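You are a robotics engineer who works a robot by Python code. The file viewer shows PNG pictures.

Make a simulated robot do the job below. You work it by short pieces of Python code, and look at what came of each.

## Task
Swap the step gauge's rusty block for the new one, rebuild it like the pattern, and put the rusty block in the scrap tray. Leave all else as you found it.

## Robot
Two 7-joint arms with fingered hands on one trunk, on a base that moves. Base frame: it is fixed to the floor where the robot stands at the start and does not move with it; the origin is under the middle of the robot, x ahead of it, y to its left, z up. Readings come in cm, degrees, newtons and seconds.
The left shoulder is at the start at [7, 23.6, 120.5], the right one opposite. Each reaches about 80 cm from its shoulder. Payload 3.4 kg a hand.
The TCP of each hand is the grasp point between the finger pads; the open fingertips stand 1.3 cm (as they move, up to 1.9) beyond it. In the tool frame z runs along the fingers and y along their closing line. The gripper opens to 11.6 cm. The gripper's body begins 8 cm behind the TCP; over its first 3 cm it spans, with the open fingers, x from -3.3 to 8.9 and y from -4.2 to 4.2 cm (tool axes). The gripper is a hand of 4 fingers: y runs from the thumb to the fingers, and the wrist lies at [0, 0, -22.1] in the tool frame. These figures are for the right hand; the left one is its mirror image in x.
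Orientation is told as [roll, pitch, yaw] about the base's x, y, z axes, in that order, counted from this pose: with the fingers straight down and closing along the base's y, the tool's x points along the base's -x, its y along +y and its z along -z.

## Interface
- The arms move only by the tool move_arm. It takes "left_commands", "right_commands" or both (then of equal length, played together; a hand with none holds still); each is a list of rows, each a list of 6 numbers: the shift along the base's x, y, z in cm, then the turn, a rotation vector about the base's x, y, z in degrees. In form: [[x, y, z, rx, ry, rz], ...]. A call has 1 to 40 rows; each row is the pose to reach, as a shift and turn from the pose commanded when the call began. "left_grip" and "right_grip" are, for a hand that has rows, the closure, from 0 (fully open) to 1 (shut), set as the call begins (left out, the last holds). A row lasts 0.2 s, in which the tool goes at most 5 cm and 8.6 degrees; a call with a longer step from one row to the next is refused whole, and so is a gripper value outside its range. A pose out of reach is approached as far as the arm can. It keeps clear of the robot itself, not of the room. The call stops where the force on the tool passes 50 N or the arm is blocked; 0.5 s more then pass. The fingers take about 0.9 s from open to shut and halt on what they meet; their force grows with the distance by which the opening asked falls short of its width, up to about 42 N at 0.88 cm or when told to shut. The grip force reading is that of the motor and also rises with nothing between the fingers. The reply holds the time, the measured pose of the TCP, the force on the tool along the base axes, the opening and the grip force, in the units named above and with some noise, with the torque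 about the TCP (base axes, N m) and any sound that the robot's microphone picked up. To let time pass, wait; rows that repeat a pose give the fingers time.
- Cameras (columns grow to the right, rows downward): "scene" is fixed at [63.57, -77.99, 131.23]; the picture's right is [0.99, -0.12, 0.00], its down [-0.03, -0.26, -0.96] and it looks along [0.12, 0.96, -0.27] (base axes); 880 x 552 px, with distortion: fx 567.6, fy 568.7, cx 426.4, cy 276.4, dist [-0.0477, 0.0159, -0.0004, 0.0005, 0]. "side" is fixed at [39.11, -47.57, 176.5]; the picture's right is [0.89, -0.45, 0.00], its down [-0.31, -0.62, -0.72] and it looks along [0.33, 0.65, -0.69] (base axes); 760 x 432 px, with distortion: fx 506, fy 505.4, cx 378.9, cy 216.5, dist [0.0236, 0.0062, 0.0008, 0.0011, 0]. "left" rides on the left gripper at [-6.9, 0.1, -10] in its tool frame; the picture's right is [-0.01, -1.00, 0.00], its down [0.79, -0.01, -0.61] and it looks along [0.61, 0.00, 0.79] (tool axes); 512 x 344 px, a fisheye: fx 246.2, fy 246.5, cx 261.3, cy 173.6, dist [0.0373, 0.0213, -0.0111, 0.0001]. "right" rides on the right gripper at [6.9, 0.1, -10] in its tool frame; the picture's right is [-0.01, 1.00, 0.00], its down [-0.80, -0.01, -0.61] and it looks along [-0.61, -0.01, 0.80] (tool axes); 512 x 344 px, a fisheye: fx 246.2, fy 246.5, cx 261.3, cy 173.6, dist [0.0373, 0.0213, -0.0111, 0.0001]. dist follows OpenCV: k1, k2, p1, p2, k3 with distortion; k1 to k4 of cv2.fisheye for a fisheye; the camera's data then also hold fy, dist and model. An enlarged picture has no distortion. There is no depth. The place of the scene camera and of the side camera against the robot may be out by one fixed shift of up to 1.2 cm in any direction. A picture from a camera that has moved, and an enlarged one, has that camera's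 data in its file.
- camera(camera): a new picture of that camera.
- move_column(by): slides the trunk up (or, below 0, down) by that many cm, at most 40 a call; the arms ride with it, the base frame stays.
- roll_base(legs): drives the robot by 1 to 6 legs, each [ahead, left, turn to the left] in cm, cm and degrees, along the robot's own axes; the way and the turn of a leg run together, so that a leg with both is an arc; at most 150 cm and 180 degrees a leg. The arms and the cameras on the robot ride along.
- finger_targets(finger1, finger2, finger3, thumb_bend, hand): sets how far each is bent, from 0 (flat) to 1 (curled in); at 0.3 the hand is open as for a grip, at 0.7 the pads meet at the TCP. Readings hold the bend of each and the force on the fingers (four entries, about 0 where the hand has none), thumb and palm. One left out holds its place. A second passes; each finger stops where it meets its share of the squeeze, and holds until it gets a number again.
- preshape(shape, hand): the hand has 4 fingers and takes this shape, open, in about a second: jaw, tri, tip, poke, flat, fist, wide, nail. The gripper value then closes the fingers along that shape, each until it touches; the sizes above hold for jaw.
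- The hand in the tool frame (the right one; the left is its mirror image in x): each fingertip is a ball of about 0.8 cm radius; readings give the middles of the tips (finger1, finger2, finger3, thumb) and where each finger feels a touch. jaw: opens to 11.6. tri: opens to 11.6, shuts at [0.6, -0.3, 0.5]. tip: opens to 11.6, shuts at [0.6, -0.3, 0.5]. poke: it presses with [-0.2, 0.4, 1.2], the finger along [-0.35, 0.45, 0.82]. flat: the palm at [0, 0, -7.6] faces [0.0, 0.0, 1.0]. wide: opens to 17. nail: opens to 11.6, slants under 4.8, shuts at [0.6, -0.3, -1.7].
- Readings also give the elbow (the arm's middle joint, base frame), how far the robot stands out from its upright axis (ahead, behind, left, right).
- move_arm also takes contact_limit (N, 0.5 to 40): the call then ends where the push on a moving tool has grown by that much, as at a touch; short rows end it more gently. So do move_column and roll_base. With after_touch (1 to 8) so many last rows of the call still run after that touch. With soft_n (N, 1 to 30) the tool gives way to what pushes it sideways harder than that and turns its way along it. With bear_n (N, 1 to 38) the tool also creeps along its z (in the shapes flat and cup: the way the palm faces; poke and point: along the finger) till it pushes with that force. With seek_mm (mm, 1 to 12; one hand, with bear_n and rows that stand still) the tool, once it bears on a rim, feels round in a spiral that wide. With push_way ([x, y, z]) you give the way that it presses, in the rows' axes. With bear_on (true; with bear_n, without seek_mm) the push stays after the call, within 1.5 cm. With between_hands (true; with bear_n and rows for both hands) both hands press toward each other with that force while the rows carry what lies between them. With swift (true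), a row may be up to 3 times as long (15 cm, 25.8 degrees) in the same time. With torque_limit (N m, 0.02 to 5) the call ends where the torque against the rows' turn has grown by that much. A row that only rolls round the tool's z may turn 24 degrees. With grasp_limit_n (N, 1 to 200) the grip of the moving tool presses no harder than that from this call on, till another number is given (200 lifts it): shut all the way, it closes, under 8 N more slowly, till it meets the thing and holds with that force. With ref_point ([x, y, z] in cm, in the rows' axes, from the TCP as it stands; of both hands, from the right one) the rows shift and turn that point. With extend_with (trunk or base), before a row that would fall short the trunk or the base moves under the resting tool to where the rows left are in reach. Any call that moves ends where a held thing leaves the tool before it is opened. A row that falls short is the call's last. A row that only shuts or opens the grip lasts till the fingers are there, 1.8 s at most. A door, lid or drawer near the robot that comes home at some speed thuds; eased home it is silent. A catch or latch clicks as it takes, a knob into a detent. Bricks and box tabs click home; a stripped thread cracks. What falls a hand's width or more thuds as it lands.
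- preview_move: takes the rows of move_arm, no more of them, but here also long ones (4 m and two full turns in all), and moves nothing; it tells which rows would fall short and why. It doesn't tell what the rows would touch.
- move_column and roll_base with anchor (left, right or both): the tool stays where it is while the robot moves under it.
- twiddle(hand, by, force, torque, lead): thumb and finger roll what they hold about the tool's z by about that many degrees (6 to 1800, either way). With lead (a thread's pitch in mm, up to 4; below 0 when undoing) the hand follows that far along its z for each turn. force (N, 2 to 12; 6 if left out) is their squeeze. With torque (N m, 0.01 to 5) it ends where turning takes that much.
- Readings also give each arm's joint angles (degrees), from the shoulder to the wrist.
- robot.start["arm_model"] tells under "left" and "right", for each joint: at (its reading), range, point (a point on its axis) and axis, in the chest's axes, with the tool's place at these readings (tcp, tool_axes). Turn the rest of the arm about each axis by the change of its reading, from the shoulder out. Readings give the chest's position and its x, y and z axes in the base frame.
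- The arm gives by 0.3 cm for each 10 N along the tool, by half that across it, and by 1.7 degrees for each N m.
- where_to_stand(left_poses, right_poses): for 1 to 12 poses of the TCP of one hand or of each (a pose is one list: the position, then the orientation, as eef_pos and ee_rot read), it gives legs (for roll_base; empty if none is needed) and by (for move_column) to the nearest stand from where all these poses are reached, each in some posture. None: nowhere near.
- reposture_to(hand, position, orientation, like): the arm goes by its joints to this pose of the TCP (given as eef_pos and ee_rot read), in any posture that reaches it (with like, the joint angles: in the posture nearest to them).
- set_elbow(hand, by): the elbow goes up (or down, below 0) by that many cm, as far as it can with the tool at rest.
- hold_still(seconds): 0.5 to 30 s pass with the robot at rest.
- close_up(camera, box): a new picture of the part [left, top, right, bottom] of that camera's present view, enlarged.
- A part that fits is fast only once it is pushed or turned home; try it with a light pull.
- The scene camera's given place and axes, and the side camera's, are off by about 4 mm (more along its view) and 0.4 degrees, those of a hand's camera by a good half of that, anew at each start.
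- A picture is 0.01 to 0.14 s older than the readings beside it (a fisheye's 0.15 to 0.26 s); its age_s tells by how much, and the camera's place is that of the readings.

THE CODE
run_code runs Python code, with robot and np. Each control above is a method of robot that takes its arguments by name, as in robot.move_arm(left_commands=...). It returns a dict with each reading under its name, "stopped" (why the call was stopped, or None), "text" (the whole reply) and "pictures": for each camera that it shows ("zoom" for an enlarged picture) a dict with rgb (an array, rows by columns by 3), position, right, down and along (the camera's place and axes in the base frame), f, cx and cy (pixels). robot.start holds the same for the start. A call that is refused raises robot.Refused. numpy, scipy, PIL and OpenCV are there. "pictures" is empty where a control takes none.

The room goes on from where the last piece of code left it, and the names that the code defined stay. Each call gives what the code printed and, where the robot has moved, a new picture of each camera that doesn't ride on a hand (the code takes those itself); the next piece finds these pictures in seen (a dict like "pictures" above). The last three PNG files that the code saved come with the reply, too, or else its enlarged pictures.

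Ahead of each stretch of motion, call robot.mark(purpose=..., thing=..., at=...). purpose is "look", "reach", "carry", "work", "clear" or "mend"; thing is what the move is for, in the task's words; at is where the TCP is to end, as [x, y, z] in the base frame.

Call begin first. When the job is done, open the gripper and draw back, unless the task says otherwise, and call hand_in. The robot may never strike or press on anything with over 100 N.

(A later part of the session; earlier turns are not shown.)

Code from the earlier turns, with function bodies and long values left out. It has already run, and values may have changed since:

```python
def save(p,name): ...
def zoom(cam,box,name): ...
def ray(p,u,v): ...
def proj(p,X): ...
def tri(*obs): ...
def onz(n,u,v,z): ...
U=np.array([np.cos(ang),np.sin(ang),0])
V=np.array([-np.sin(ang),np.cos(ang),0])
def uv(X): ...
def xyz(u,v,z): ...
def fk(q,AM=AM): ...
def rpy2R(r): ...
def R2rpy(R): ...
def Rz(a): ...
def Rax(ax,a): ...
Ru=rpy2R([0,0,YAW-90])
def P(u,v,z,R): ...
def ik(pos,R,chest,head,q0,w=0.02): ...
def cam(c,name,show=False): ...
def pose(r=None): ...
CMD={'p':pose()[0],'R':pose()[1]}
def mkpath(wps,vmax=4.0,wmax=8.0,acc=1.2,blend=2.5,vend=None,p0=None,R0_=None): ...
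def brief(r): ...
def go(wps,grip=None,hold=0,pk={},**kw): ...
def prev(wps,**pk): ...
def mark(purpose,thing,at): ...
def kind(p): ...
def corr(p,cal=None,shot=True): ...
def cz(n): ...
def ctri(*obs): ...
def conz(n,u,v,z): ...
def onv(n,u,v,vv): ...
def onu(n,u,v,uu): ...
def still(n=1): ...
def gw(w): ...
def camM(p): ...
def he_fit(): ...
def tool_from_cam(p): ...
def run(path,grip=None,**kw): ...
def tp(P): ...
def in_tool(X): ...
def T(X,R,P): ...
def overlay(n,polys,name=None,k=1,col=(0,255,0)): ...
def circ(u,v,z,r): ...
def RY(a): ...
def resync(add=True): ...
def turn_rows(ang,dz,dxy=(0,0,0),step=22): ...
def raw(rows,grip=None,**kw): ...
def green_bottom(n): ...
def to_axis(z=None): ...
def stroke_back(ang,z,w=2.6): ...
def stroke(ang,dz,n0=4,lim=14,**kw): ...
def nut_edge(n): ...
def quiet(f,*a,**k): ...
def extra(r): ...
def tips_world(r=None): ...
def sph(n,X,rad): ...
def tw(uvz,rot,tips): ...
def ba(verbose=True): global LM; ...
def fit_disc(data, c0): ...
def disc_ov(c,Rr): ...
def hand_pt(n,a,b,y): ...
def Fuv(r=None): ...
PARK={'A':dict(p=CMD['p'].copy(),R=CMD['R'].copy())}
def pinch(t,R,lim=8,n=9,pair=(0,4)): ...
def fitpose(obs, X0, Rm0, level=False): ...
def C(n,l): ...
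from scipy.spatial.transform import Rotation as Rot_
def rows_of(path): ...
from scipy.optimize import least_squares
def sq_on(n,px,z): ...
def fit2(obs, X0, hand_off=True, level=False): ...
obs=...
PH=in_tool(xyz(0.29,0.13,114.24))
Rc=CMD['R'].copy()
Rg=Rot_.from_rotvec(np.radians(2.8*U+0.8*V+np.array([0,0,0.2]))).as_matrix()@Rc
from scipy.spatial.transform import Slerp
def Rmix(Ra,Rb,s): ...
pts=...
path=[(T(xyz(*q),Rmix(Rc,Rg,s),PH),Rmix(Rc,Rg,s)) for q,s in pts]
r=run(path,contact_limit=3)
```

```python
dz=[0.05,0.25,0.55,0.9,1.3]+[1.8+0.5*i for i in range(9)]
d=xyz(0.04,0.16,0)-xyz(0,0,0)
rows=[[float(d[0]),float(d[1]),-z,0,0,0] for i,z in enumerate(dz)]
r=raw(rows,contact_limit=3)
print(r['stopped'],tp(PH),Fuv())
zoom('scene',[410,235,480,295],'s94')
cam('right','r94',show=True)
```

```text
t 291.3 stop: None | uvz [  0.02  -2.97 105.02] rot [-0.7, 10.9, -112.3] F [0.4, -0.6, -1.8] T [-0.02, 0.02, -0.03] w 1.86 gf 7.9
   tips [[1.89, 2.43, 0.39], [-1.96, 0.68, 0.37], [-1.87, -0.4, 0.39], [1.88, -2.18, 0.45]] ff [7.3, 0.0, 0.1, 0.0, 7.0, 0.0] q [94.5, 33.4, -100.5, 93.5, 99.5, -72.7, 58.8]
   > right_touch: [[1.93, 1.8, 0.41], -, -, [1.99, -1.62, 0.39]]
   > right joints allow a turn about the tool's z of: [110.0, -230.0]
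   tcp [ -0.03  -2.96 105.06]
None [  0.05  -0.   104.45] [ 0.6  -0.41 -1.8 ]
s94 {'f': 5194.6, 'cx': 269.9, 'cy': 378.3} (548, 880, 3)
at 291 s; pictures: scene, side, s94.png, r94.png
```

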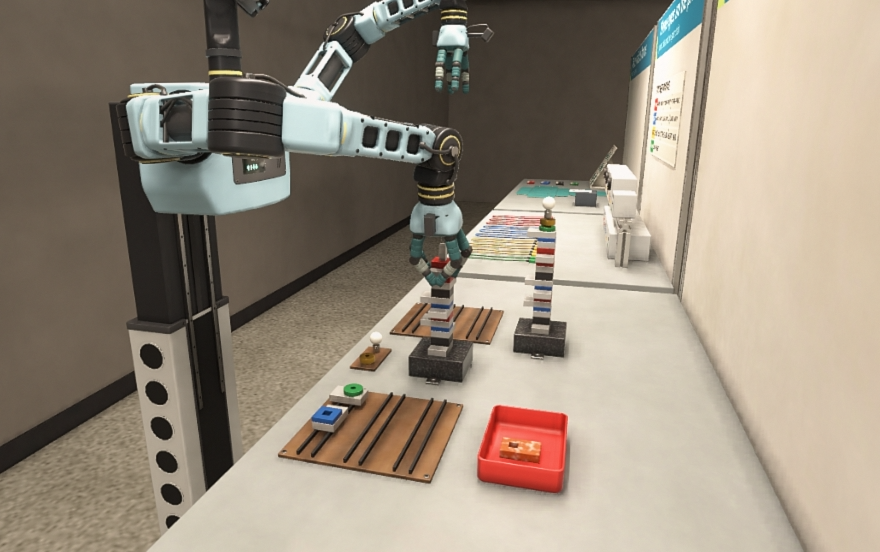

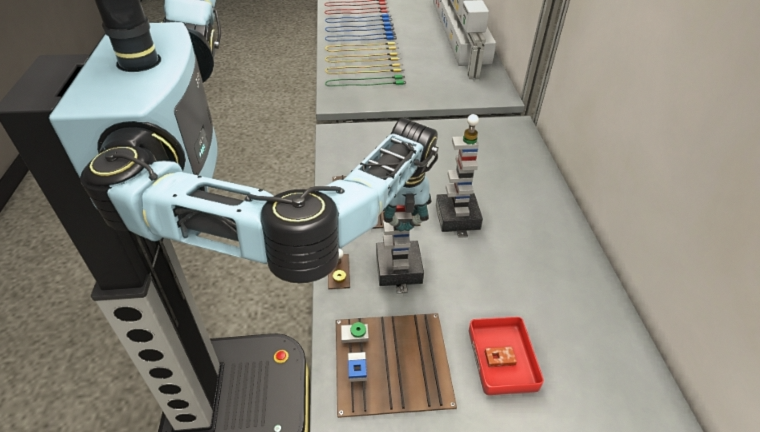

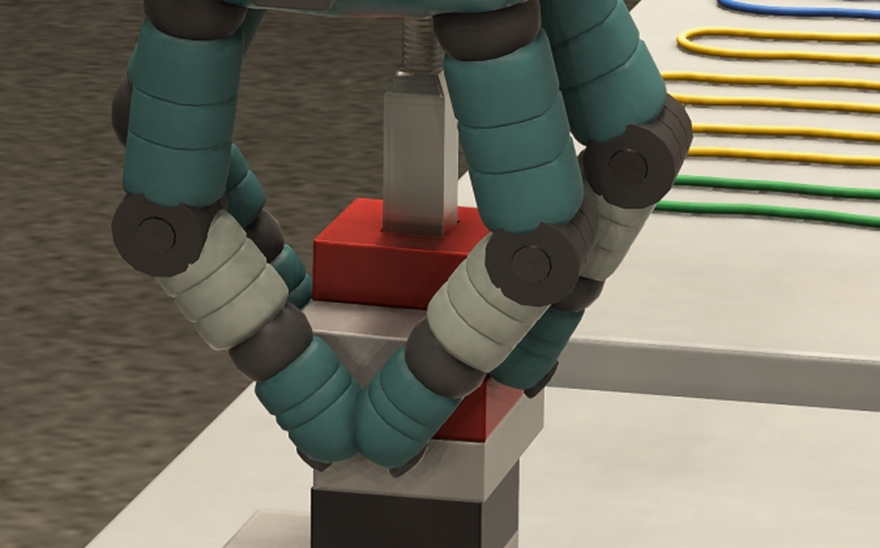

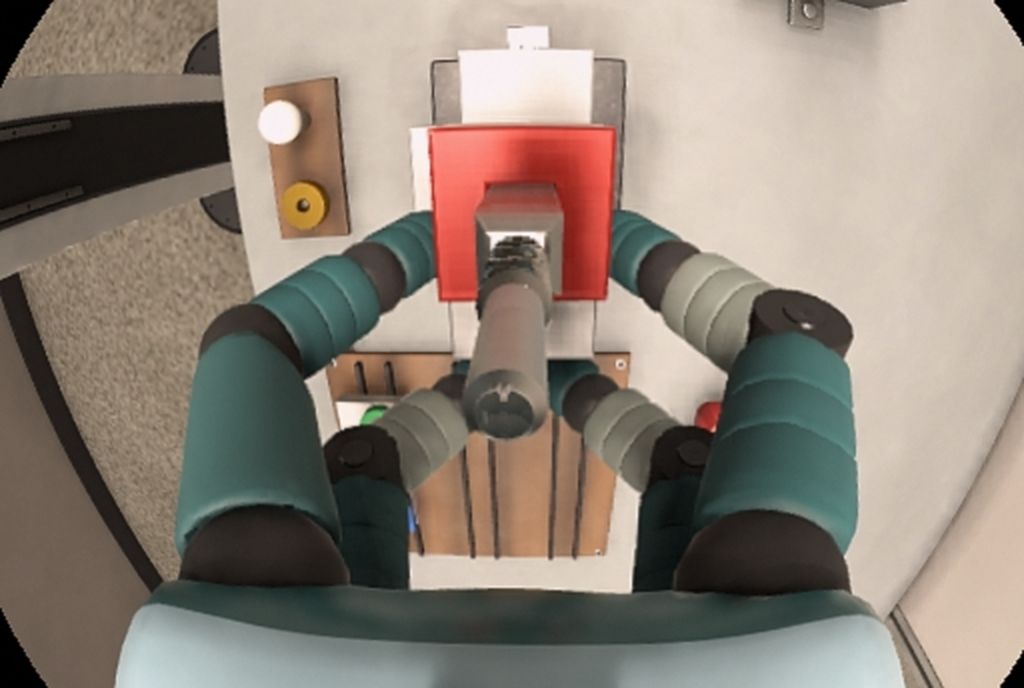

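```python
r=raw([[0,0,-0.12,0,0,0],[0,0,-0.24,0,0,0]],contact_limit=2)
print(r['stopped'],tp(PH),Fuv())
zoom('scene',[420,250,470,290],'s95a')
zoom('scene',[300,378,380,436],'s95')
zoom('side',[332,315,392,385],'d95')
```

```text
t 291.9 stop: None | uvz [ -0.08  -2.82 104.79] rot [-0.7, 10.8, -112.3] F [1.2, 0.1, -0.6] T [0.0, -0.04, -0.03] w 1.86 gf 8.0
   tips [[1.89, 2.43, 0.39], [-1.96, 0.68, 0.37], [-1.87, -0.4, 0.39], [1.88, -2.18, 0.45]] ff [7.5, 0.0, 0.0, 0.0, 6.6, 0.1] q [94.3, 33.4, -100.6, 93.6, 99.2, -72.5, 58.9]
   > right_touch: [[1.86, 1.84, 0.57], -, -, [1.88, -1.57, 0.4]]
   > right joints allow a turn about the tool's z of: [110.0, -230.0]
   tcp [ -0.04  -2.89 104.92]
None [  0.04   0.06 104.31] [ 1.07  0.54 -0.6 ]
s95a {'f': 7786.4, 'cx': 185.1, 'cy': 361.6} (548, 880, 3)
s95 {'f': 5300.6, 'cx': 1251.3, 'cy': -949.1} (548, 880, 3)
d95 {'f': 3155.0, 'cx': 485.4, 'cy': -614.4} (434, 760, 3)
at 292 s; pictures: scene, side, s95a.png, s95.png, d95.png
```

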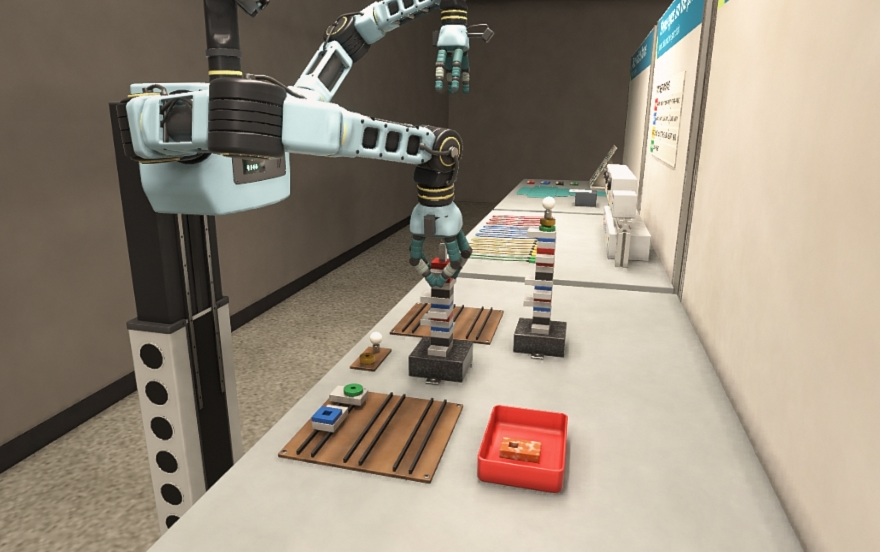

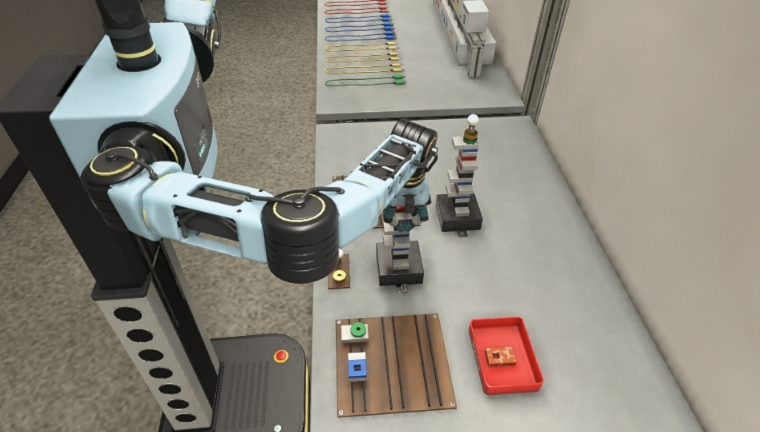

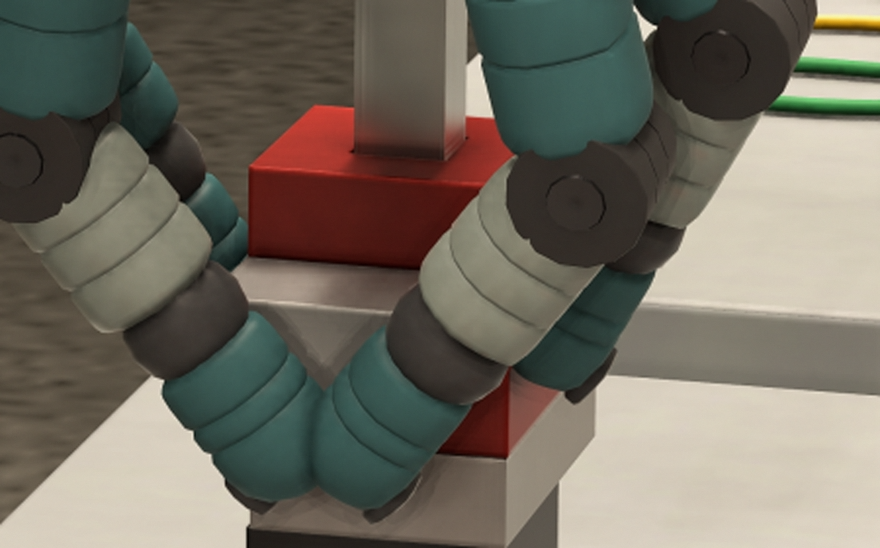

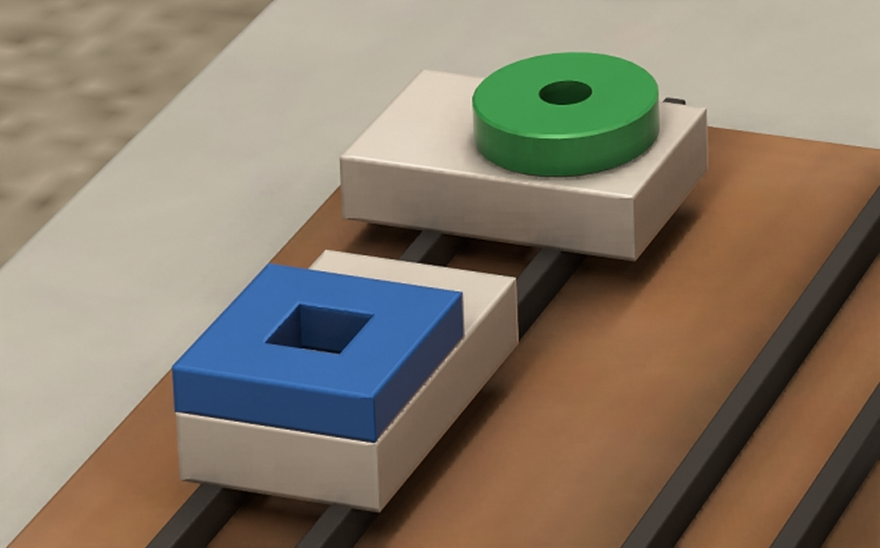

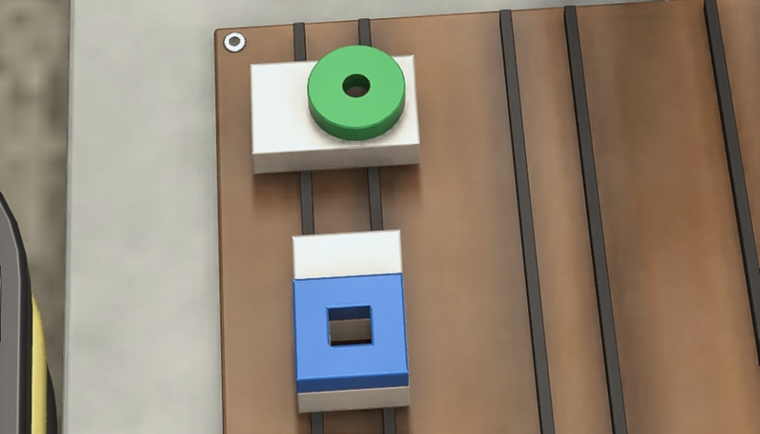

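```python
obsB=[('s95',(-1.7,3.7,1.2),(326,250)),('s95',(1.7,3.7,1.2),(516,277)),('s95',(-1.7,-1.7,0),(180,479)),('s95',(1.7,-1.7,0),(381,512)),('s95',(-1.7,-1.7,1.2),(176,411)),('s95',(1.7,-1.7,1.2),(378,442)),
      ('d95',(-1.7,3.7,1.2),(292,236)),('d95',(1.7,3.7,1.2),(401,230)),('d95',(-1.7,-1.7,0),(299,413)),('d95',(1.7,-1.7,0),(409,406))]
xB=fit2(obsB,[-11,-26.6,87.2],level=True)
obsBs=[('s95',(-1.7,1.7,0),(270,264)),('s95',(1.7,1.7,0),(462,292)),('s95',(1.7,-1.7,0),(374,398)),('s95',(-1.7,-1.7,0),(173,367)),
       ('d95',(-1.7,1.7,0),(293,280)),('d95',(1.7,1.7,0),(402,273)),('d95',(1.7,-1.7,0),(408,372)),('d95',(-1.7,-1.7,0),(296,379))]
fit2(obsBs,[-11,-26.6,89.2],level=True)
obsA=[('s95',(-3.7,1.7,1.2),(424,70)),('s95',(1.7,1.7,1.2),(707,108)),('s95',(1.7,-1.7,1.2),(634,197)),('s95',(-3.7,-1.7,1.2),(341,157)),('s95',(1.7,-1.7,0),(635,261)),('s95',(-3.7,-1.7,0),(342,218)),
      ('d95',(-3.7,1.7,1.2),(251,65)),('d95',(1.7,1.7,1.2),(414,55)),('d95',(1.7,-1.7,1.2),(420,144)),('d95',(-3.7,-1.7,1.2),(253,154))]
xA=fit2(obsA,[-10,-18,87.2],level=True)
print('washer',ctri(('s95',565,92),('d95',356,85)))
print(uv(PARK['B']['p']),uv(PARK['A']['p']))
```

```text
origin [-10.96 -26.59  87.18] rot uvw [ 0.   0.  -0.5] hand off [0. 0. 0.] rms 0.017
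origin [-10.99 -26.57  89.15] rot uvw [ 0.   0.  -0.4] hand off [0. 0. 0.] rms 0.015
origin [-10.07 -18.1   87.16] rot uvw [ 0.   0.  -0.5] hand off [0. 0. 0.] rms 0.016
washer (array([-10.36, -17.97,  89.16]), [0.01, 0.01])
[-10.85 -25.58  88.25] [-11.24 -18.11  88.62]
at 292 s; pictures: none, as the robot has not moved
```

```python
p0=CMD['p'].copy(); Rc=CMD['R'].copy()
RB=Rot_.from_rotvec([0,0,np.radians(-0.5)]).as_matrix()@Ru
pB=xyz(-10.96,-25.59,88.25)
q1=p0+np.array([0,0,4.5])-1.0*V
mark('clear','block with the upper red spacer',q1)
r=raw([[0]*6]*2+rows_of(mkpath([(p0+np.array([0,0,2.5]),Rc),(q1,Rc)],vmax=3.0,blend=1.0)),grip=gw(4.6))
if r['stopped'] is None:
    mark('reach','block with the blue spacer',pB)
    wps=[(xyz(-2.5,-12,108),Rmix(Rc,RB,0.3)),(pB+np.array([0,0,8.0]),RB),(pB+np.array([0,0,2.3]),RB)]
    r=run(mkpath(wps,vmax=4.0,blend=2.5))
    zoom('right',[185,65,335,235],'r96')
    zoom('scene',[405,230,480,300],'s96b')
```

```text
t 294.6 stop: None | uvz [ -0.05  -4.06 109.24] rot [-0.8, 10.9, -112.4] F [-1.3, -0.1, 0.0] T [0.01, -0.01, 0.01] w 4.64 gf 0.0
   tips [[1.83, 3.16, 0.53], [-1.91, 3.09, 0.51], [-1.89, -3.12, 0.46], [1.84, -3.19, 0.42]] ff [0.1, 0.0, 0.0, 0.1, 0.0, 0.0] q [98.4, 35.7, -98.5, 94.5, 102.9, -77.0, 57.8]
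   > right joints allow a turn about the tool's z of: [130.0, -230.0]
   tcp [  0.01  -4.11 109.34]
t 298.2 stop: None | uvz [-11.06 -25.42  90.46] rot [0.1, 0.1, -112.2] F [0.0, 0.4, 0.1] T [0.04, -0.02, -0.03] w 4.64 gf 0.0
   tips [[1.83, 3.16, 0.53], [-1.91, 3.09, 0.51], [-1.89, -3.12, 0.46], [1.84, -3.19, 0.42]] ff [0.1, 0.0, 0.1, 0.0, 0.1, 0.0] q [84.1, 70.2, -116.5, 115.3, 72.8, -62.1, 50.7]
   > right joints allow a turn about the tool's z of: [120.0, -220.0]
   tcp [-11.06 -25.42  90.51] err uvz [-0.1   0.17 -0.04] rot err [ 0.04 -0.11  0.37]
r96 {'f': 689.1, 'cx': 260.0, 'cy': 331.6} (512, 512, 3)
s96b {'f': 4456.2, 'cx': 313.6, 'cy': 363.5} (548, 880, 3)
at 298 s; pictures: scene, side, r96.png, s96b.png
```

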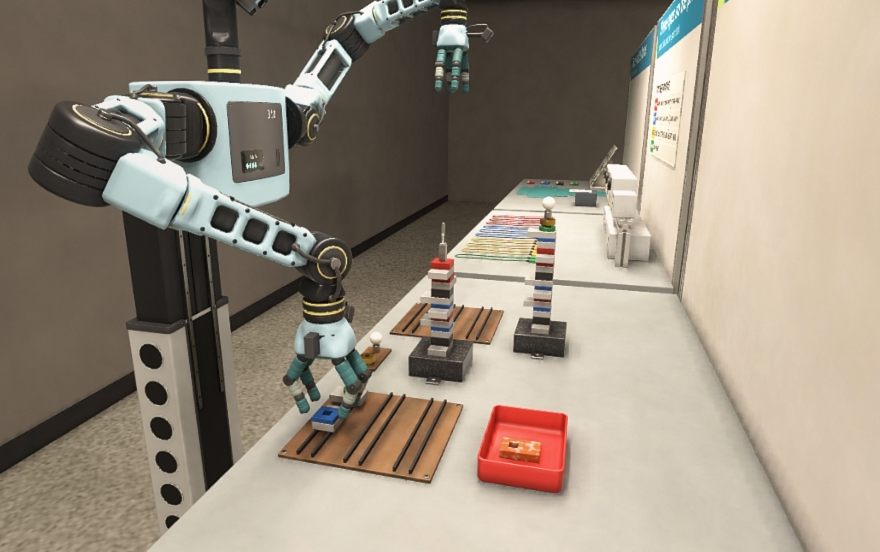

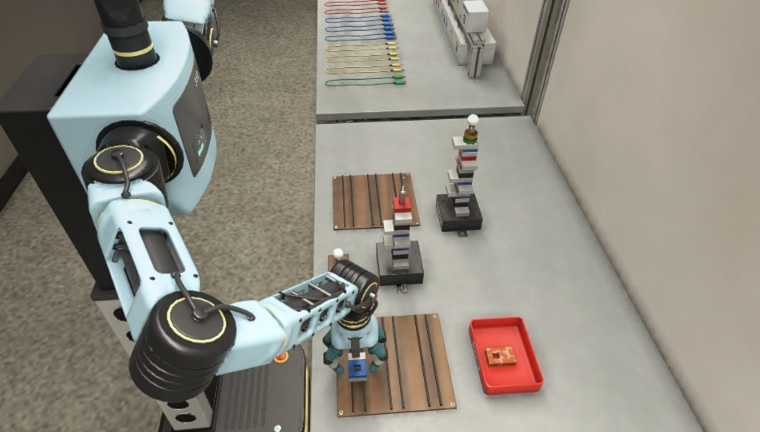

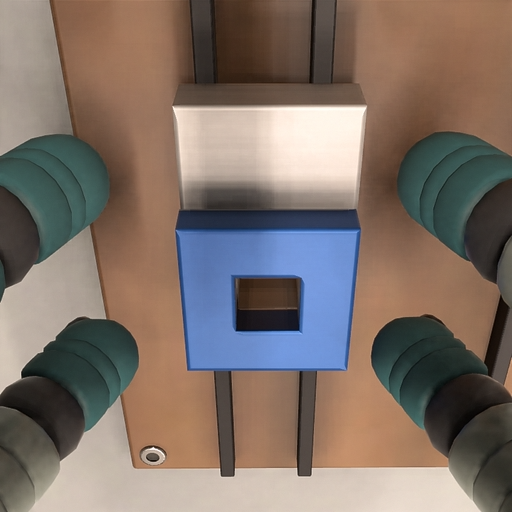

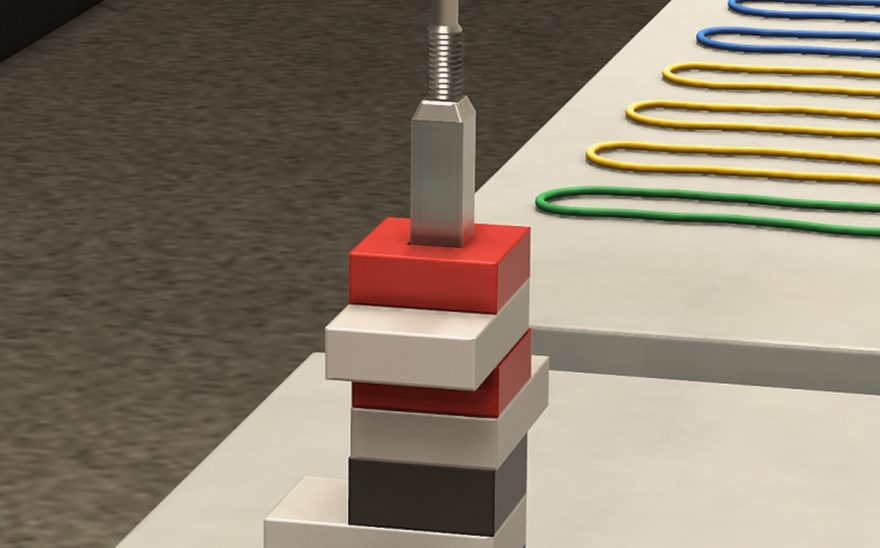

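```python
for z in (89.17,89.3): print(sq_on('r96',[(176,230),(361,230),(346,370),(188,370)],z))
print(conz('r96',173,106,88.45),conz('r96',367,106,88.45))
```

```text
(array([-10.872, -26.683,  89.17 ]), array([3.48, 3.45, 3.45, 3.46]), np.float64(-0.7440592028887084))
(array([-10.873, -26.593,  89.3  ]), array([3.44, 3.41, 3.41, 3.42]), np.float64(-0.7527479512791809))
[-12.54 -22.84  88.45] [ -9.08 -22.88  88.45]
at 298 s; pictures: none, as the robot has not moved
```

```python
pB=xyz(-10.92,-25.56,88.25)
RB=Rot_.from_rotvec([0,0,np.radians(-0.5)]).as_matrix()@Ru
p1=CMD['p'].copy()
r=run([(p1+(pB-p1)*s,RB) for s in (0.3,0.62,0.88,1.0)],contact_limit=4)
if r['stopped'] is None:
    t=xyz(-10.89,-25.59,88.25)
    r=run([(t,RB)]*7,grip=1.0,grasp_limit_n=8)
zoom('right',[185,65,335,235],'r97')
zoom('scene',[295,390,365,440],'s97')
```

```text
t 299.8 stop: None | uvz [-10.97 -25.34  88.16] rot [0.2, 0.1, -112.7] F [0.3, -0.1, 0.6] T [0.01, -0.01, 0.0] w 4.64 gf 0.0
   tips [[1.83, 3.16, 0.53], [-1.91, 3.09, 0.51], [-1.89, -3.12, 0.46], [1.84, -3.19, 0.42]] ff [0.1, 0.1, 0.0, 0.1, 0.0, 0.0] q [81.1, 67.7, -117.0, 111.9, 71.5, -59.0, 51.5]
   > right joints allow a turn about the tool's z of: [120.0, -220.0]
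   tcp [-10.93 -25.41  88.18] err uvz [-0.01  0.15 -0.07] rot err [ 0.02 -0.11 -0.15]
t 301.3 stop: None | uvz [-10.85 -25.66  88.25] rot [0.2, 0.1, -112.7] F [-0.3, -0.1, 0.3] T [0.03, 0.03, -0.01] w 3.02 gf 7.9
   tips [[1.95, 2.34, 0.49], [-1.9, 2.19, 0.55], [-1.9, -2.3, 0.53], [1.82, -2.29, 0.29]] ff [7.0, 8.3, 7.8, 0.0, 7.5, 0.0] q [81.1, 68.0, -116.9, 111.8, 71.7, -59.1, 51.0]
   > right_mean force: [0.11, -0.06, 0.07]
   > right_touch: [[1.88, 1.75, 0.47], [-1.95, 1.71, 0.55], [-1.91, -1.69, 0.57], [1.91, -1.62, 0.43]]
   > right joints allow a turn about the tool's z of: [120.0, -220.0]
   tcp [-10.82 -25.68  88.34] err uvz [ 0.07 -0.09  0.09] rot err [ 0.03 -0.14 -0.14]
r97 {'f': 689.1, 'cx': 260.0, 'cy': 331.6} (512, 512, 3)
s97 {'f': 6131.9, 'cx': 1487.2, 'cy': -1228.2} (548, 880, 3)
at 301 s; pictures: scene, side, r97.png, s97.png
```

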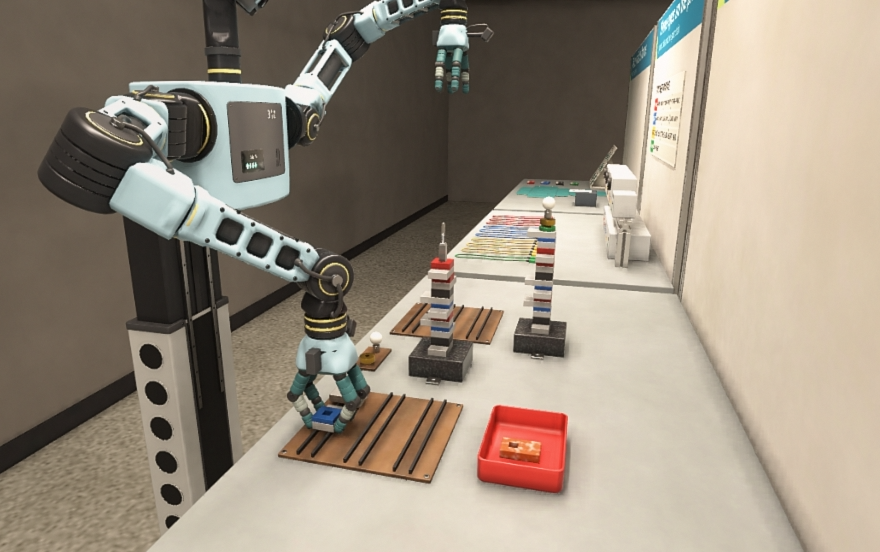

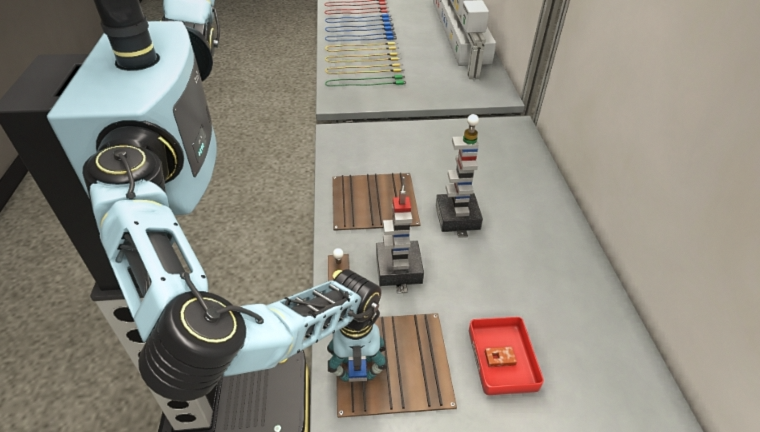

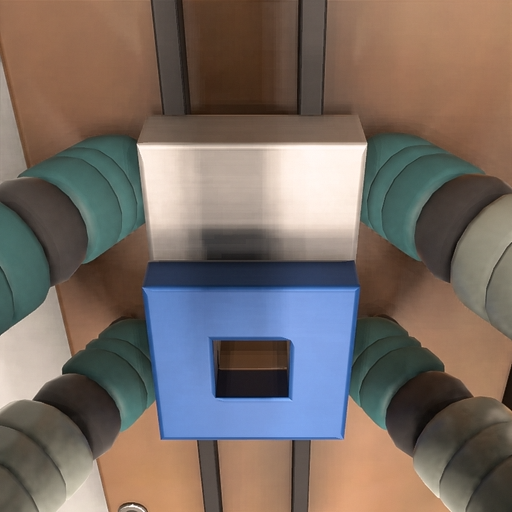

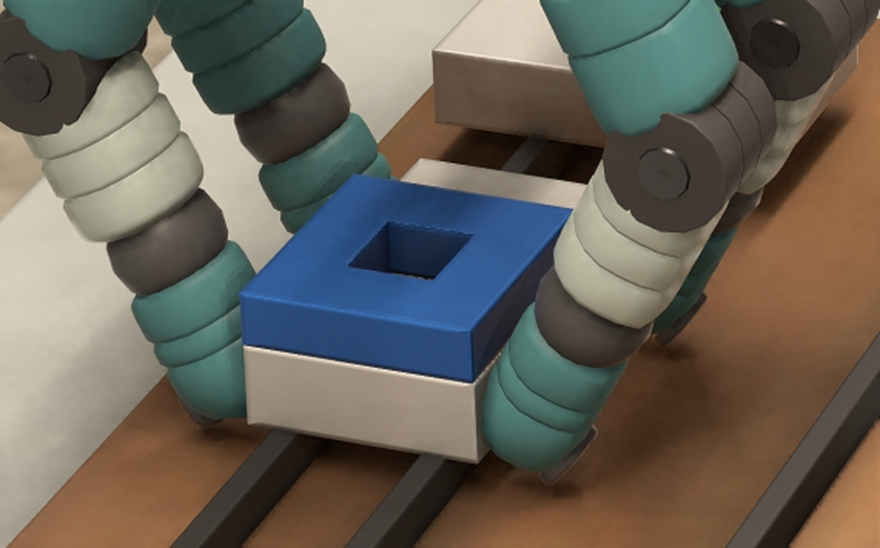

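```python
PH=in_tool(xyz(-10.96,-26.59,87.2)); Rc=CMD['R'].copy(); p1=CMD['p'].copy()
Rg=Rot_.from_rotvec([0,0,np.radians(0.55)]).as_matrix()@Rc
print('PH',PH)
mark('carry','block with the blue spacer',T(xyz(0,0,106.67),Rg,PH))
wps=[(p1+np.array([0,0,5.0]),Rc),(T(xyz(-1.5,-11,115.0),Rg,PH),Rg),(T(xyz(-0.05,-4.5,115.3),Rg,PH),Rg),(T(xyz(-0.05,-0.1,115.1),Rg,PH),Rg),(T(xyz(-0.05,0,113.9),Rg,PH),Rg)]
path=mkpath(wps,vmax=3.2,blend=2.5,acc=0.8)
for p,R in path: print(uv(p+R@PH),end=' ')
r=run(path)
print(tp(PH))
zoom('scene',[415,190,475,240],'s98')
zoom('side',[380,145,430,200],'d98')
zoom('right',[205,95,315,225],'r98')
```

```text
PH [-0.915 -0.131  1.135]
[-10.96 -26.59  87.91] [-10.96 -26.59  89.41] [-10.83 -26.38  91.61] [-10.15 -25.25  94.16] [ -9.12 -23.55  96.64] [ -8.09 -21.86  99.12] [ -7.06 -20.16 101.6 ] [ -6.03 -18.47 104.08] [ -5.   -16.77 106.55] [ -3.98 -15.08 109.03] [ -2.95 -13.38 111.51] [ -1.93 -11.63 113.88] [ -1.09  -9.15 115.06] [ -0.41  -6.07 115.22] [ -0.07  -3.15 115.23] [ -0.05  -0.95 115.14] [ -0.05  -0.05 114.53] [ -0.05   0.   113.9 ] t 305.6 stop: None | uvz [  0.26   0.9  115.25] rot [0.0, -0.2, -112.2] F [-0.3, 0.4, -1.7] T [-0.02, 0.02, 0.02] w 3.02 gf 8.0
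   tips [[1.9, 2.18, 0.53], [-1.9, 2.19, 0.55], [-1.9, -2.3, 0.45], [1.82, -2.29, 0.29]] ff [6.4, 8.0, 7.5, 0.0, 6.8, 0.1] q [105.5, 18.5, -96.8, 82.7, 104.5, -90.2, 64.0]
   > right_touch: [[1.99, 1.71, 0.5], [-1.98, 1.75, 0.5], [-1.92, -1.74, 0.51], [1.9, -1.7, 0.37]]
   > right joints allow a turn about the tool's z of: [110.0, -230.0]
   tcp [  0.27   1.01 115.13] err uvz [0.19 0.1  0.09] rot err [-0.26  0.06  0.02]
[  0.14   0.09 114.  ]
s98 {'f': 6215.8, 'cx': 236.0, 'cy': 945.8} (548, 880, 3)
d98 {'f': 3994.2, 'cx': 173.8, 'cy': 564.9} (434, 760, 3)
r98 {'f': 933.9, 'cx': 261.2, 'cy': 311.5} (512, 512, 3)
at 306 s; pictures: scene, side, s98.png, d98.png, r98.png
```

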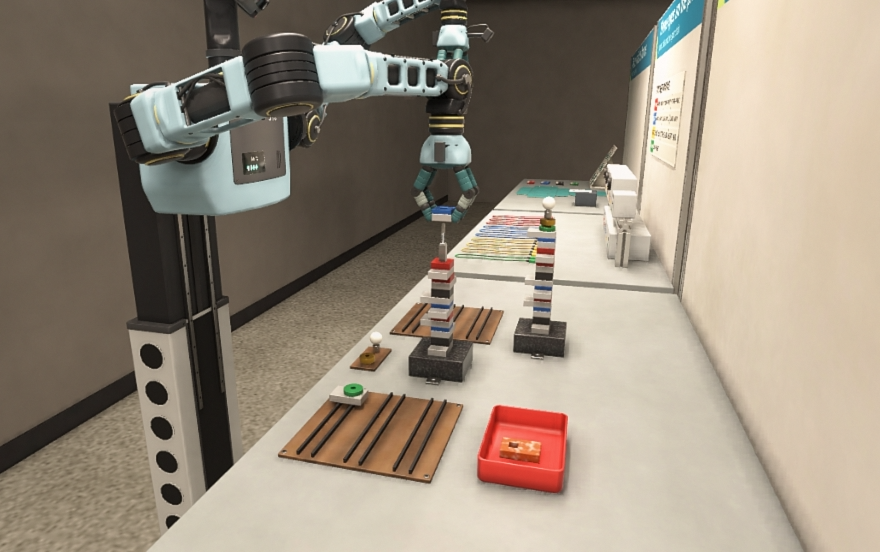

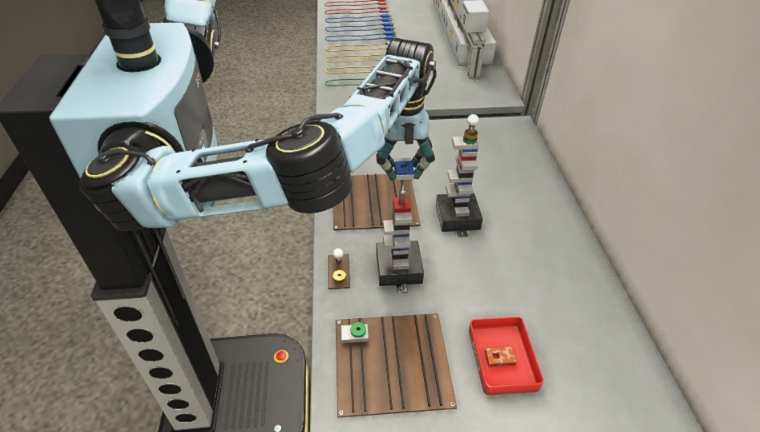

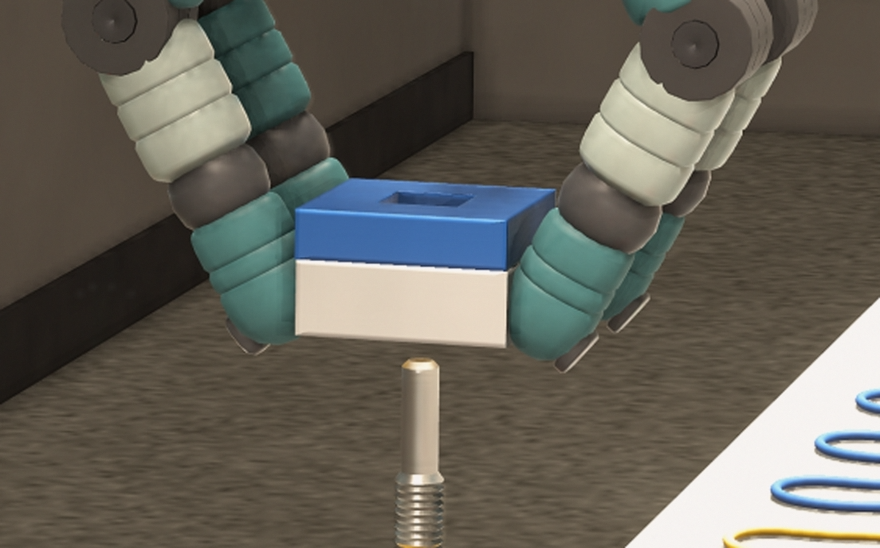

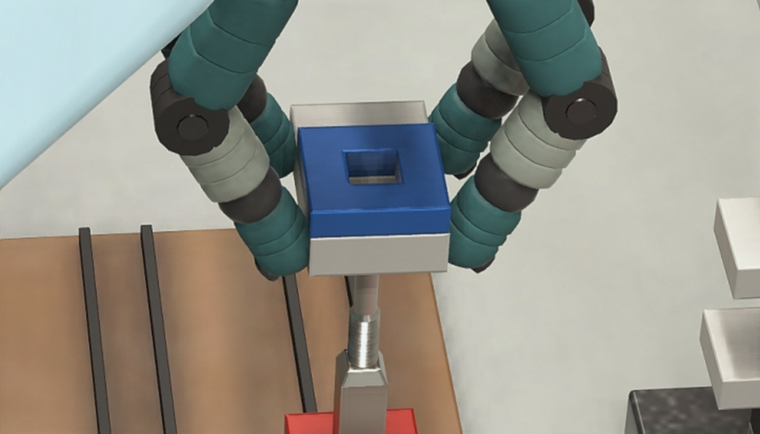

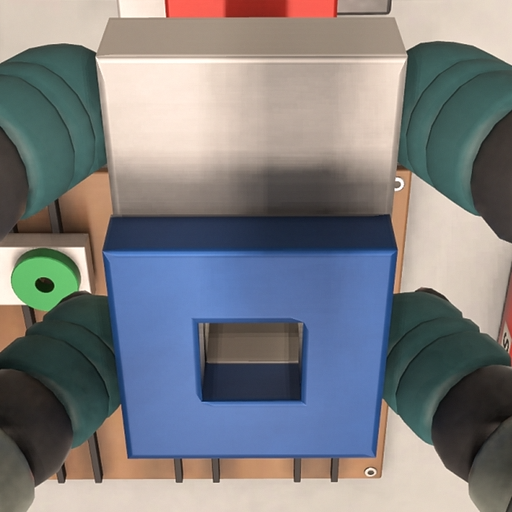

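```python
obs=[('s98',(-1.7,-1.7,0),(296,335)),('s98',(1.7,-1.7,0),(506,347)),('s98',(-1.7,-1.7,2.0),(295,208)),('s98',(1.7,-1.7,2.0),(507,220)),('s98',(1.7,1.7,2.0),(556,188)),('s98',(-1.7,1.7,2.0),(350,178)),
     ('d98',(-1.7,-1.7,0),(310,276)),('d98',(1.7,-1.7,0),(447,271)),('d98',(-1.7,3.7,1.2),(290,104)),('d98',(1.7,3.7,1.2),(424,101)),('d98',(-1.7,1.7,2.0),(298,127)),('d98',(1.7,1.7,2.0),(435,123)),('d98',(-1.7,-1.7,2.0),(311,211)),('d98',(1.7,-1.7,2.0),(451,206))]
x=fit2(obs,[0,0,114])
print('post shoulder',ctri(('s98',420,361),('d98',366,268))) 
print(onv('s98',420,361,0), conz('d98',341,387,109.6),conz('d98',387,386,109.6))
```

```text
origin [  0.09   0.12 114.08] rot uvw [-0.5  0.1 -0.7] hand off [0. 0. 0.] rms 0.018
post shoulder (array([  0.03,  -0.51, 113.51]), [0.12, 0.12])
[  0.01  -0.   113.48] [ -0.57  -0.58 109.6 ] [  0.61  -0.63 109.6 ]
at 306 s; pictures: none, as the robot has not moved
```

```python
PH=in_tool(xyz(0.09,0.12,114.08)); Rc=CMD['R'].copy()
Rg=Rot_.from_rotvec(np.radians(0.4*U+np.array([0,0,0.6]))).as_matrix()@Rc
path=[(T(xyz(0.08,0.04,z),Rg,PH),Rg) for z in (113.8,113.35,112.85,112.35,111.85,111.35,110.85,110.45)]
r=run(path,contact_limit=3)
print(r['stopped'],tp(PH),Fuv())
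zoom('scene',[420,215,470,255],'s99')
zoom('side',[382,165,427,210],'d99')
```

```text
t 308.2 stop: None | uvz [  0.11   0.83 111.45] rot [-0.2, 0.3, -111.6] F [-0.3, -0.8, -1.4] T [-0.02, -0.01, -0.01] w 3.02 gf 7.5
   tips [[1.9, 2.18, 0.53], [-1.9, 2.19, 0.55], [-1.9, -2.3, 0.45], [1.82, -2.29, 0.29]] ff [6.6, 8.0, 7.7, 0.0, 6.7, 0.0] q [101.8, 19.7, -98.2, 84.7, 101.6, -86.6, 64.1]
   > right_touch: [[1.93, 1.73, 0.47], [-1.86, 1.68, 0.55], [-1.95, -1.73, 0.46], [1.99, -1.67, 0.35]]
   > right joints allow a turn about the tool's z of: [110.0, -230.0]
   tcp [  0.1    0.88 111.44] err uvz [-0.15 -0.04 -0.06] rot err [ 0.16  0.31 -0.04]
None [ -0.07  -0.   110.38] [ 0.02 -0.85 -1.4 ]
s99 {'f': 7803.1, 'cx': 183.9, 'cy': 842.5} (548, 880, 3)
d99 {'f': 4872.5, 'cx': 133.5, 'cy': 496.5} (434, 760, 3)
at 308 s; pictures: scene, side, s99.png, d99.png
```

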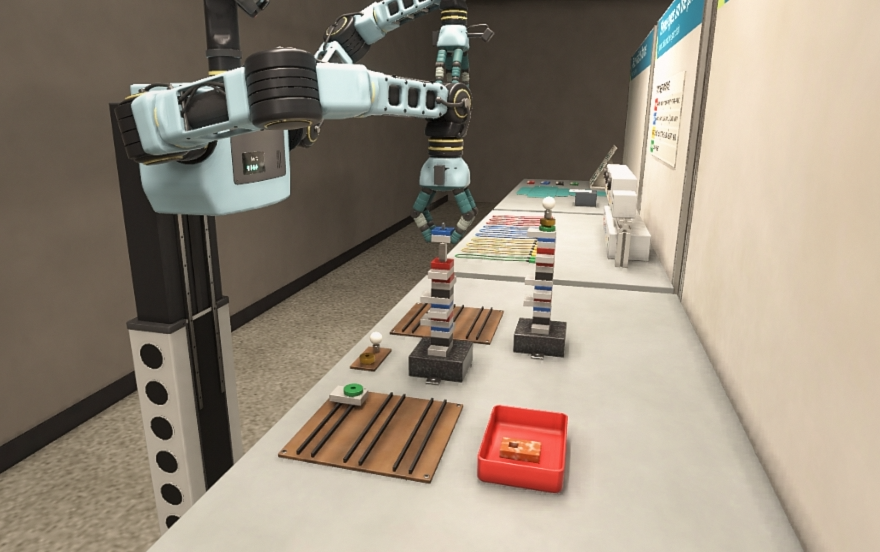

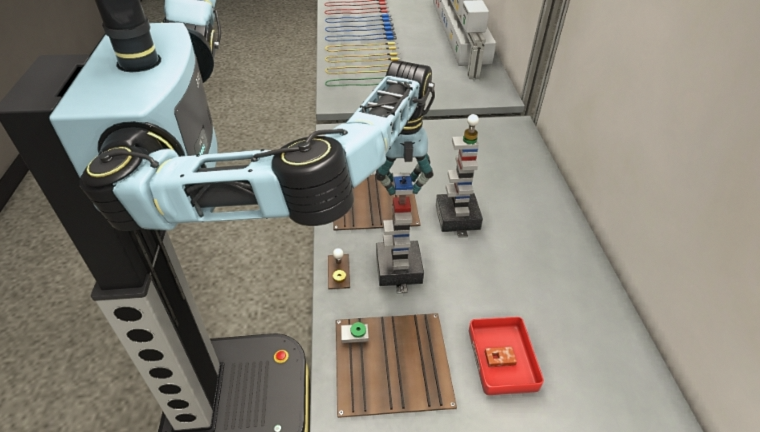

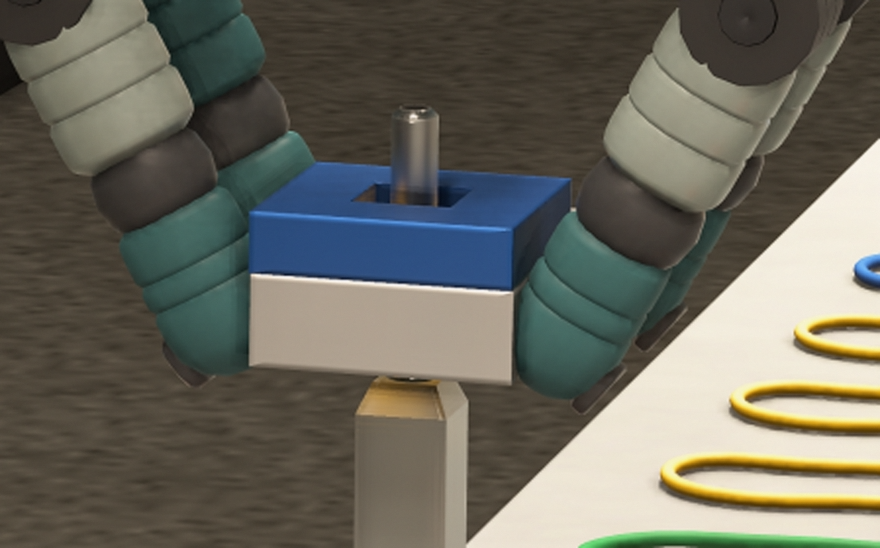

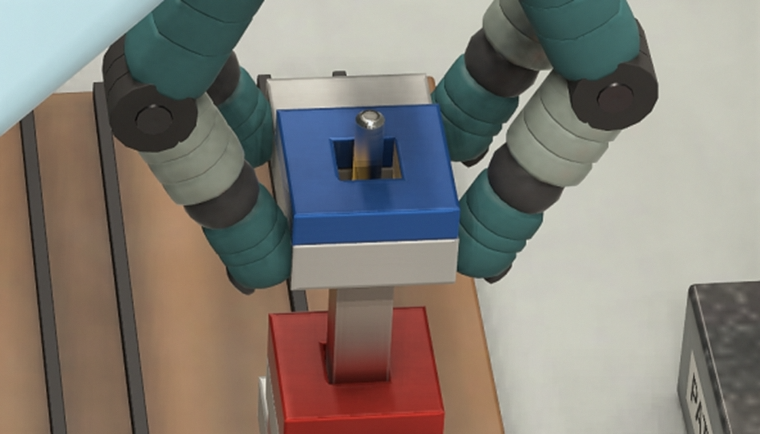

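```python
obs=[('s99',(-1.7,-1.7,0),(251,366)),('s99',(1.7,-1.7,0),(511,385)),('s99',(-1.7,-1.7,2.0),(249,211)),('s99',(1.7,-1.7,2.0),(512,227)),('s99',(1.7,1.7,2.0),(571,178)),('s99',(-1.7,1.7,2.0),(316,162)),
     ('d99',(-1.7,-1.7,0),(292,289)),('d99',(1.7,-1.7,0),(456,283)),('d99',(-1.7,3.7,1.2),(268,79)),('d99',(1.7,3.7,1.2),(427,74)),('d99',(-1.7,1.7,2.0),(276,110)),('d99',(1.7,1.7,2.0),(439,104)),('d99',(-1.7,-1.7,2.0),(292,213)),('d99',(1.7,-1.7,2.0),(459,207))]
x=fit2(obs,[0,0,110.4])
print('stud',ctri(('s99',415,108),('d99',370,119)))
```

```text
origin [  0.01  -0.03 110.38] rot uvw [-0.3  0.  -0.4] hand off [0. 0. 0.] rms 0.019
stud (array([  0.03,  -0.11, 113.5 ]), [0.01, 0.01])
at 308 s; pictures: none, as the robot has not moved
```

```python
d=xyz(-0.04,0.0,0)-xyz(0,0,0)
dz=[0.3,0.6,0.9,1.3,1.8,2.3,2.8,3.2,3.5,3.65,3.75]
r=raw([[float(d[0]),float(d[1]),-z,0,0,0] for z in dz],contact_limit=3)
print(r['stopped'],tp(PH),Fuv())
zoom('scene',[420,235,470,275],'s100')
```

```text
t 309.6 stop: stopped in row 5 (right hand): the force on the tool changed by as much as was asked; the commanded pose now lies on the row's line, as far along as the tool got | uvz [ -0.09   0.8  110.82] rot [-0.1, 0.3, -111.6] F [0.0, -0.1, -1.2] T [-0.01, 0.0, 0.03] w 2.95 gf 8.0
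   tips [[1.9, 2.18, 0.53], [-1.9, 2.19, 0.55], [-1.95, -2.23, 0.51], [1.82, -2.29, 0.29]] ff [7.1, 7.8, 7.1, 0.0, 7.3, 0.0] q [101.1, 19.9, -98.3, 85.3, 100.9, -86.1, 64.4]
   > right_touch: [[1.94, 1.67, 0.55], [-1.75, 1.72, 0.54], [-1.92, -1.68, 0.39], [1.94, -1.76, 0.46]]
   > right joints allow a turn about the tool's z of: [110.0, -230.0]
   > stopped in row 5 (right hand): the force on the tool changed by as much as was asked; the commanded pose now lies on the row's line, as far along as the tool got
   tcp [ -0.02   0.78 110.87]
stopped in row 5 (right hand): the force on the tool changed by as much as was asked; the commanded pose now lies on the row's line, as far along as the tool got [ -0.19  -0.1  109.81] [ 0.04 -0.09 -1.2 ]
s100 {'f': 7786.4, 'cx': 184.5, 'cy': 567.1} (548, 880, 3)
at 310 s; pictures: scene, side, s100.png
```

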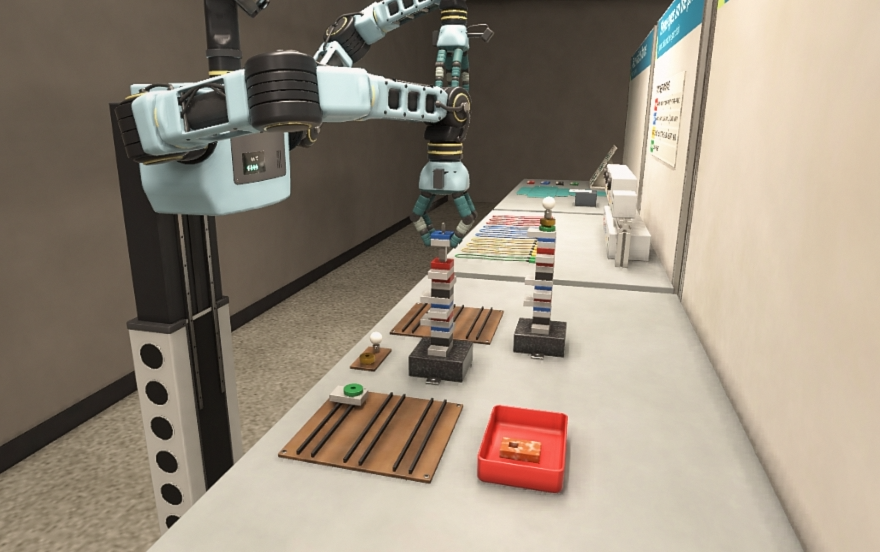

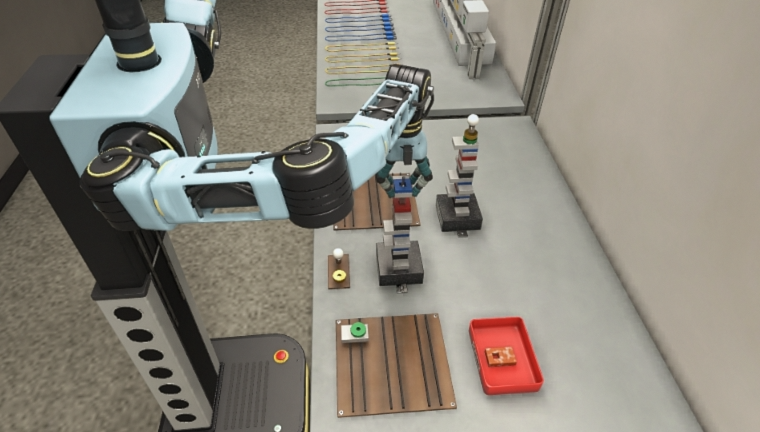

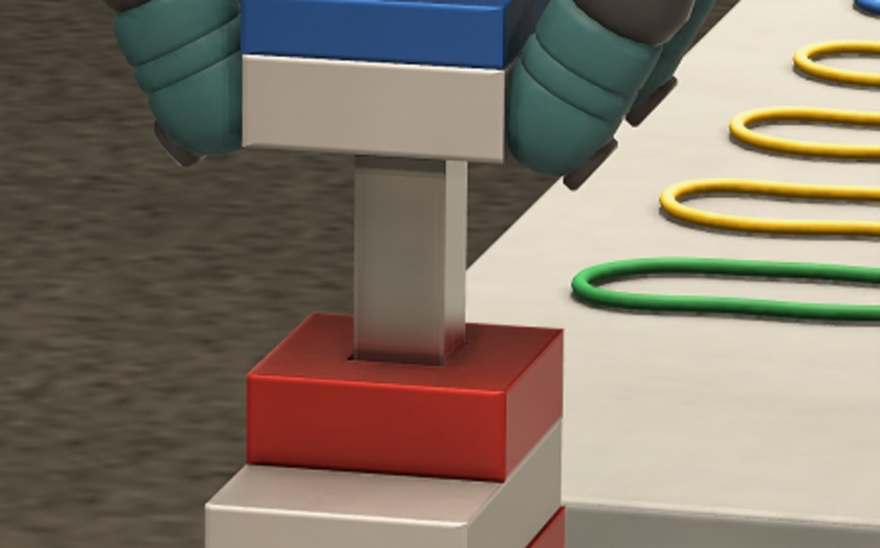

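```python
zoom('scene',[420,215,470,255],'s101')
zoom('side',[382,165,427,210],'d101')
```

```text
s101 {'f': 7803.1, 'cx': 183.9, 'cy': 842.5} (548, 880, 3)
d101 {'f': 4872.5, 'cx': 133.5, 'cy': 496.5} (434, 760, 3)
at 310 s; pictures: s101.png, d101.png
```

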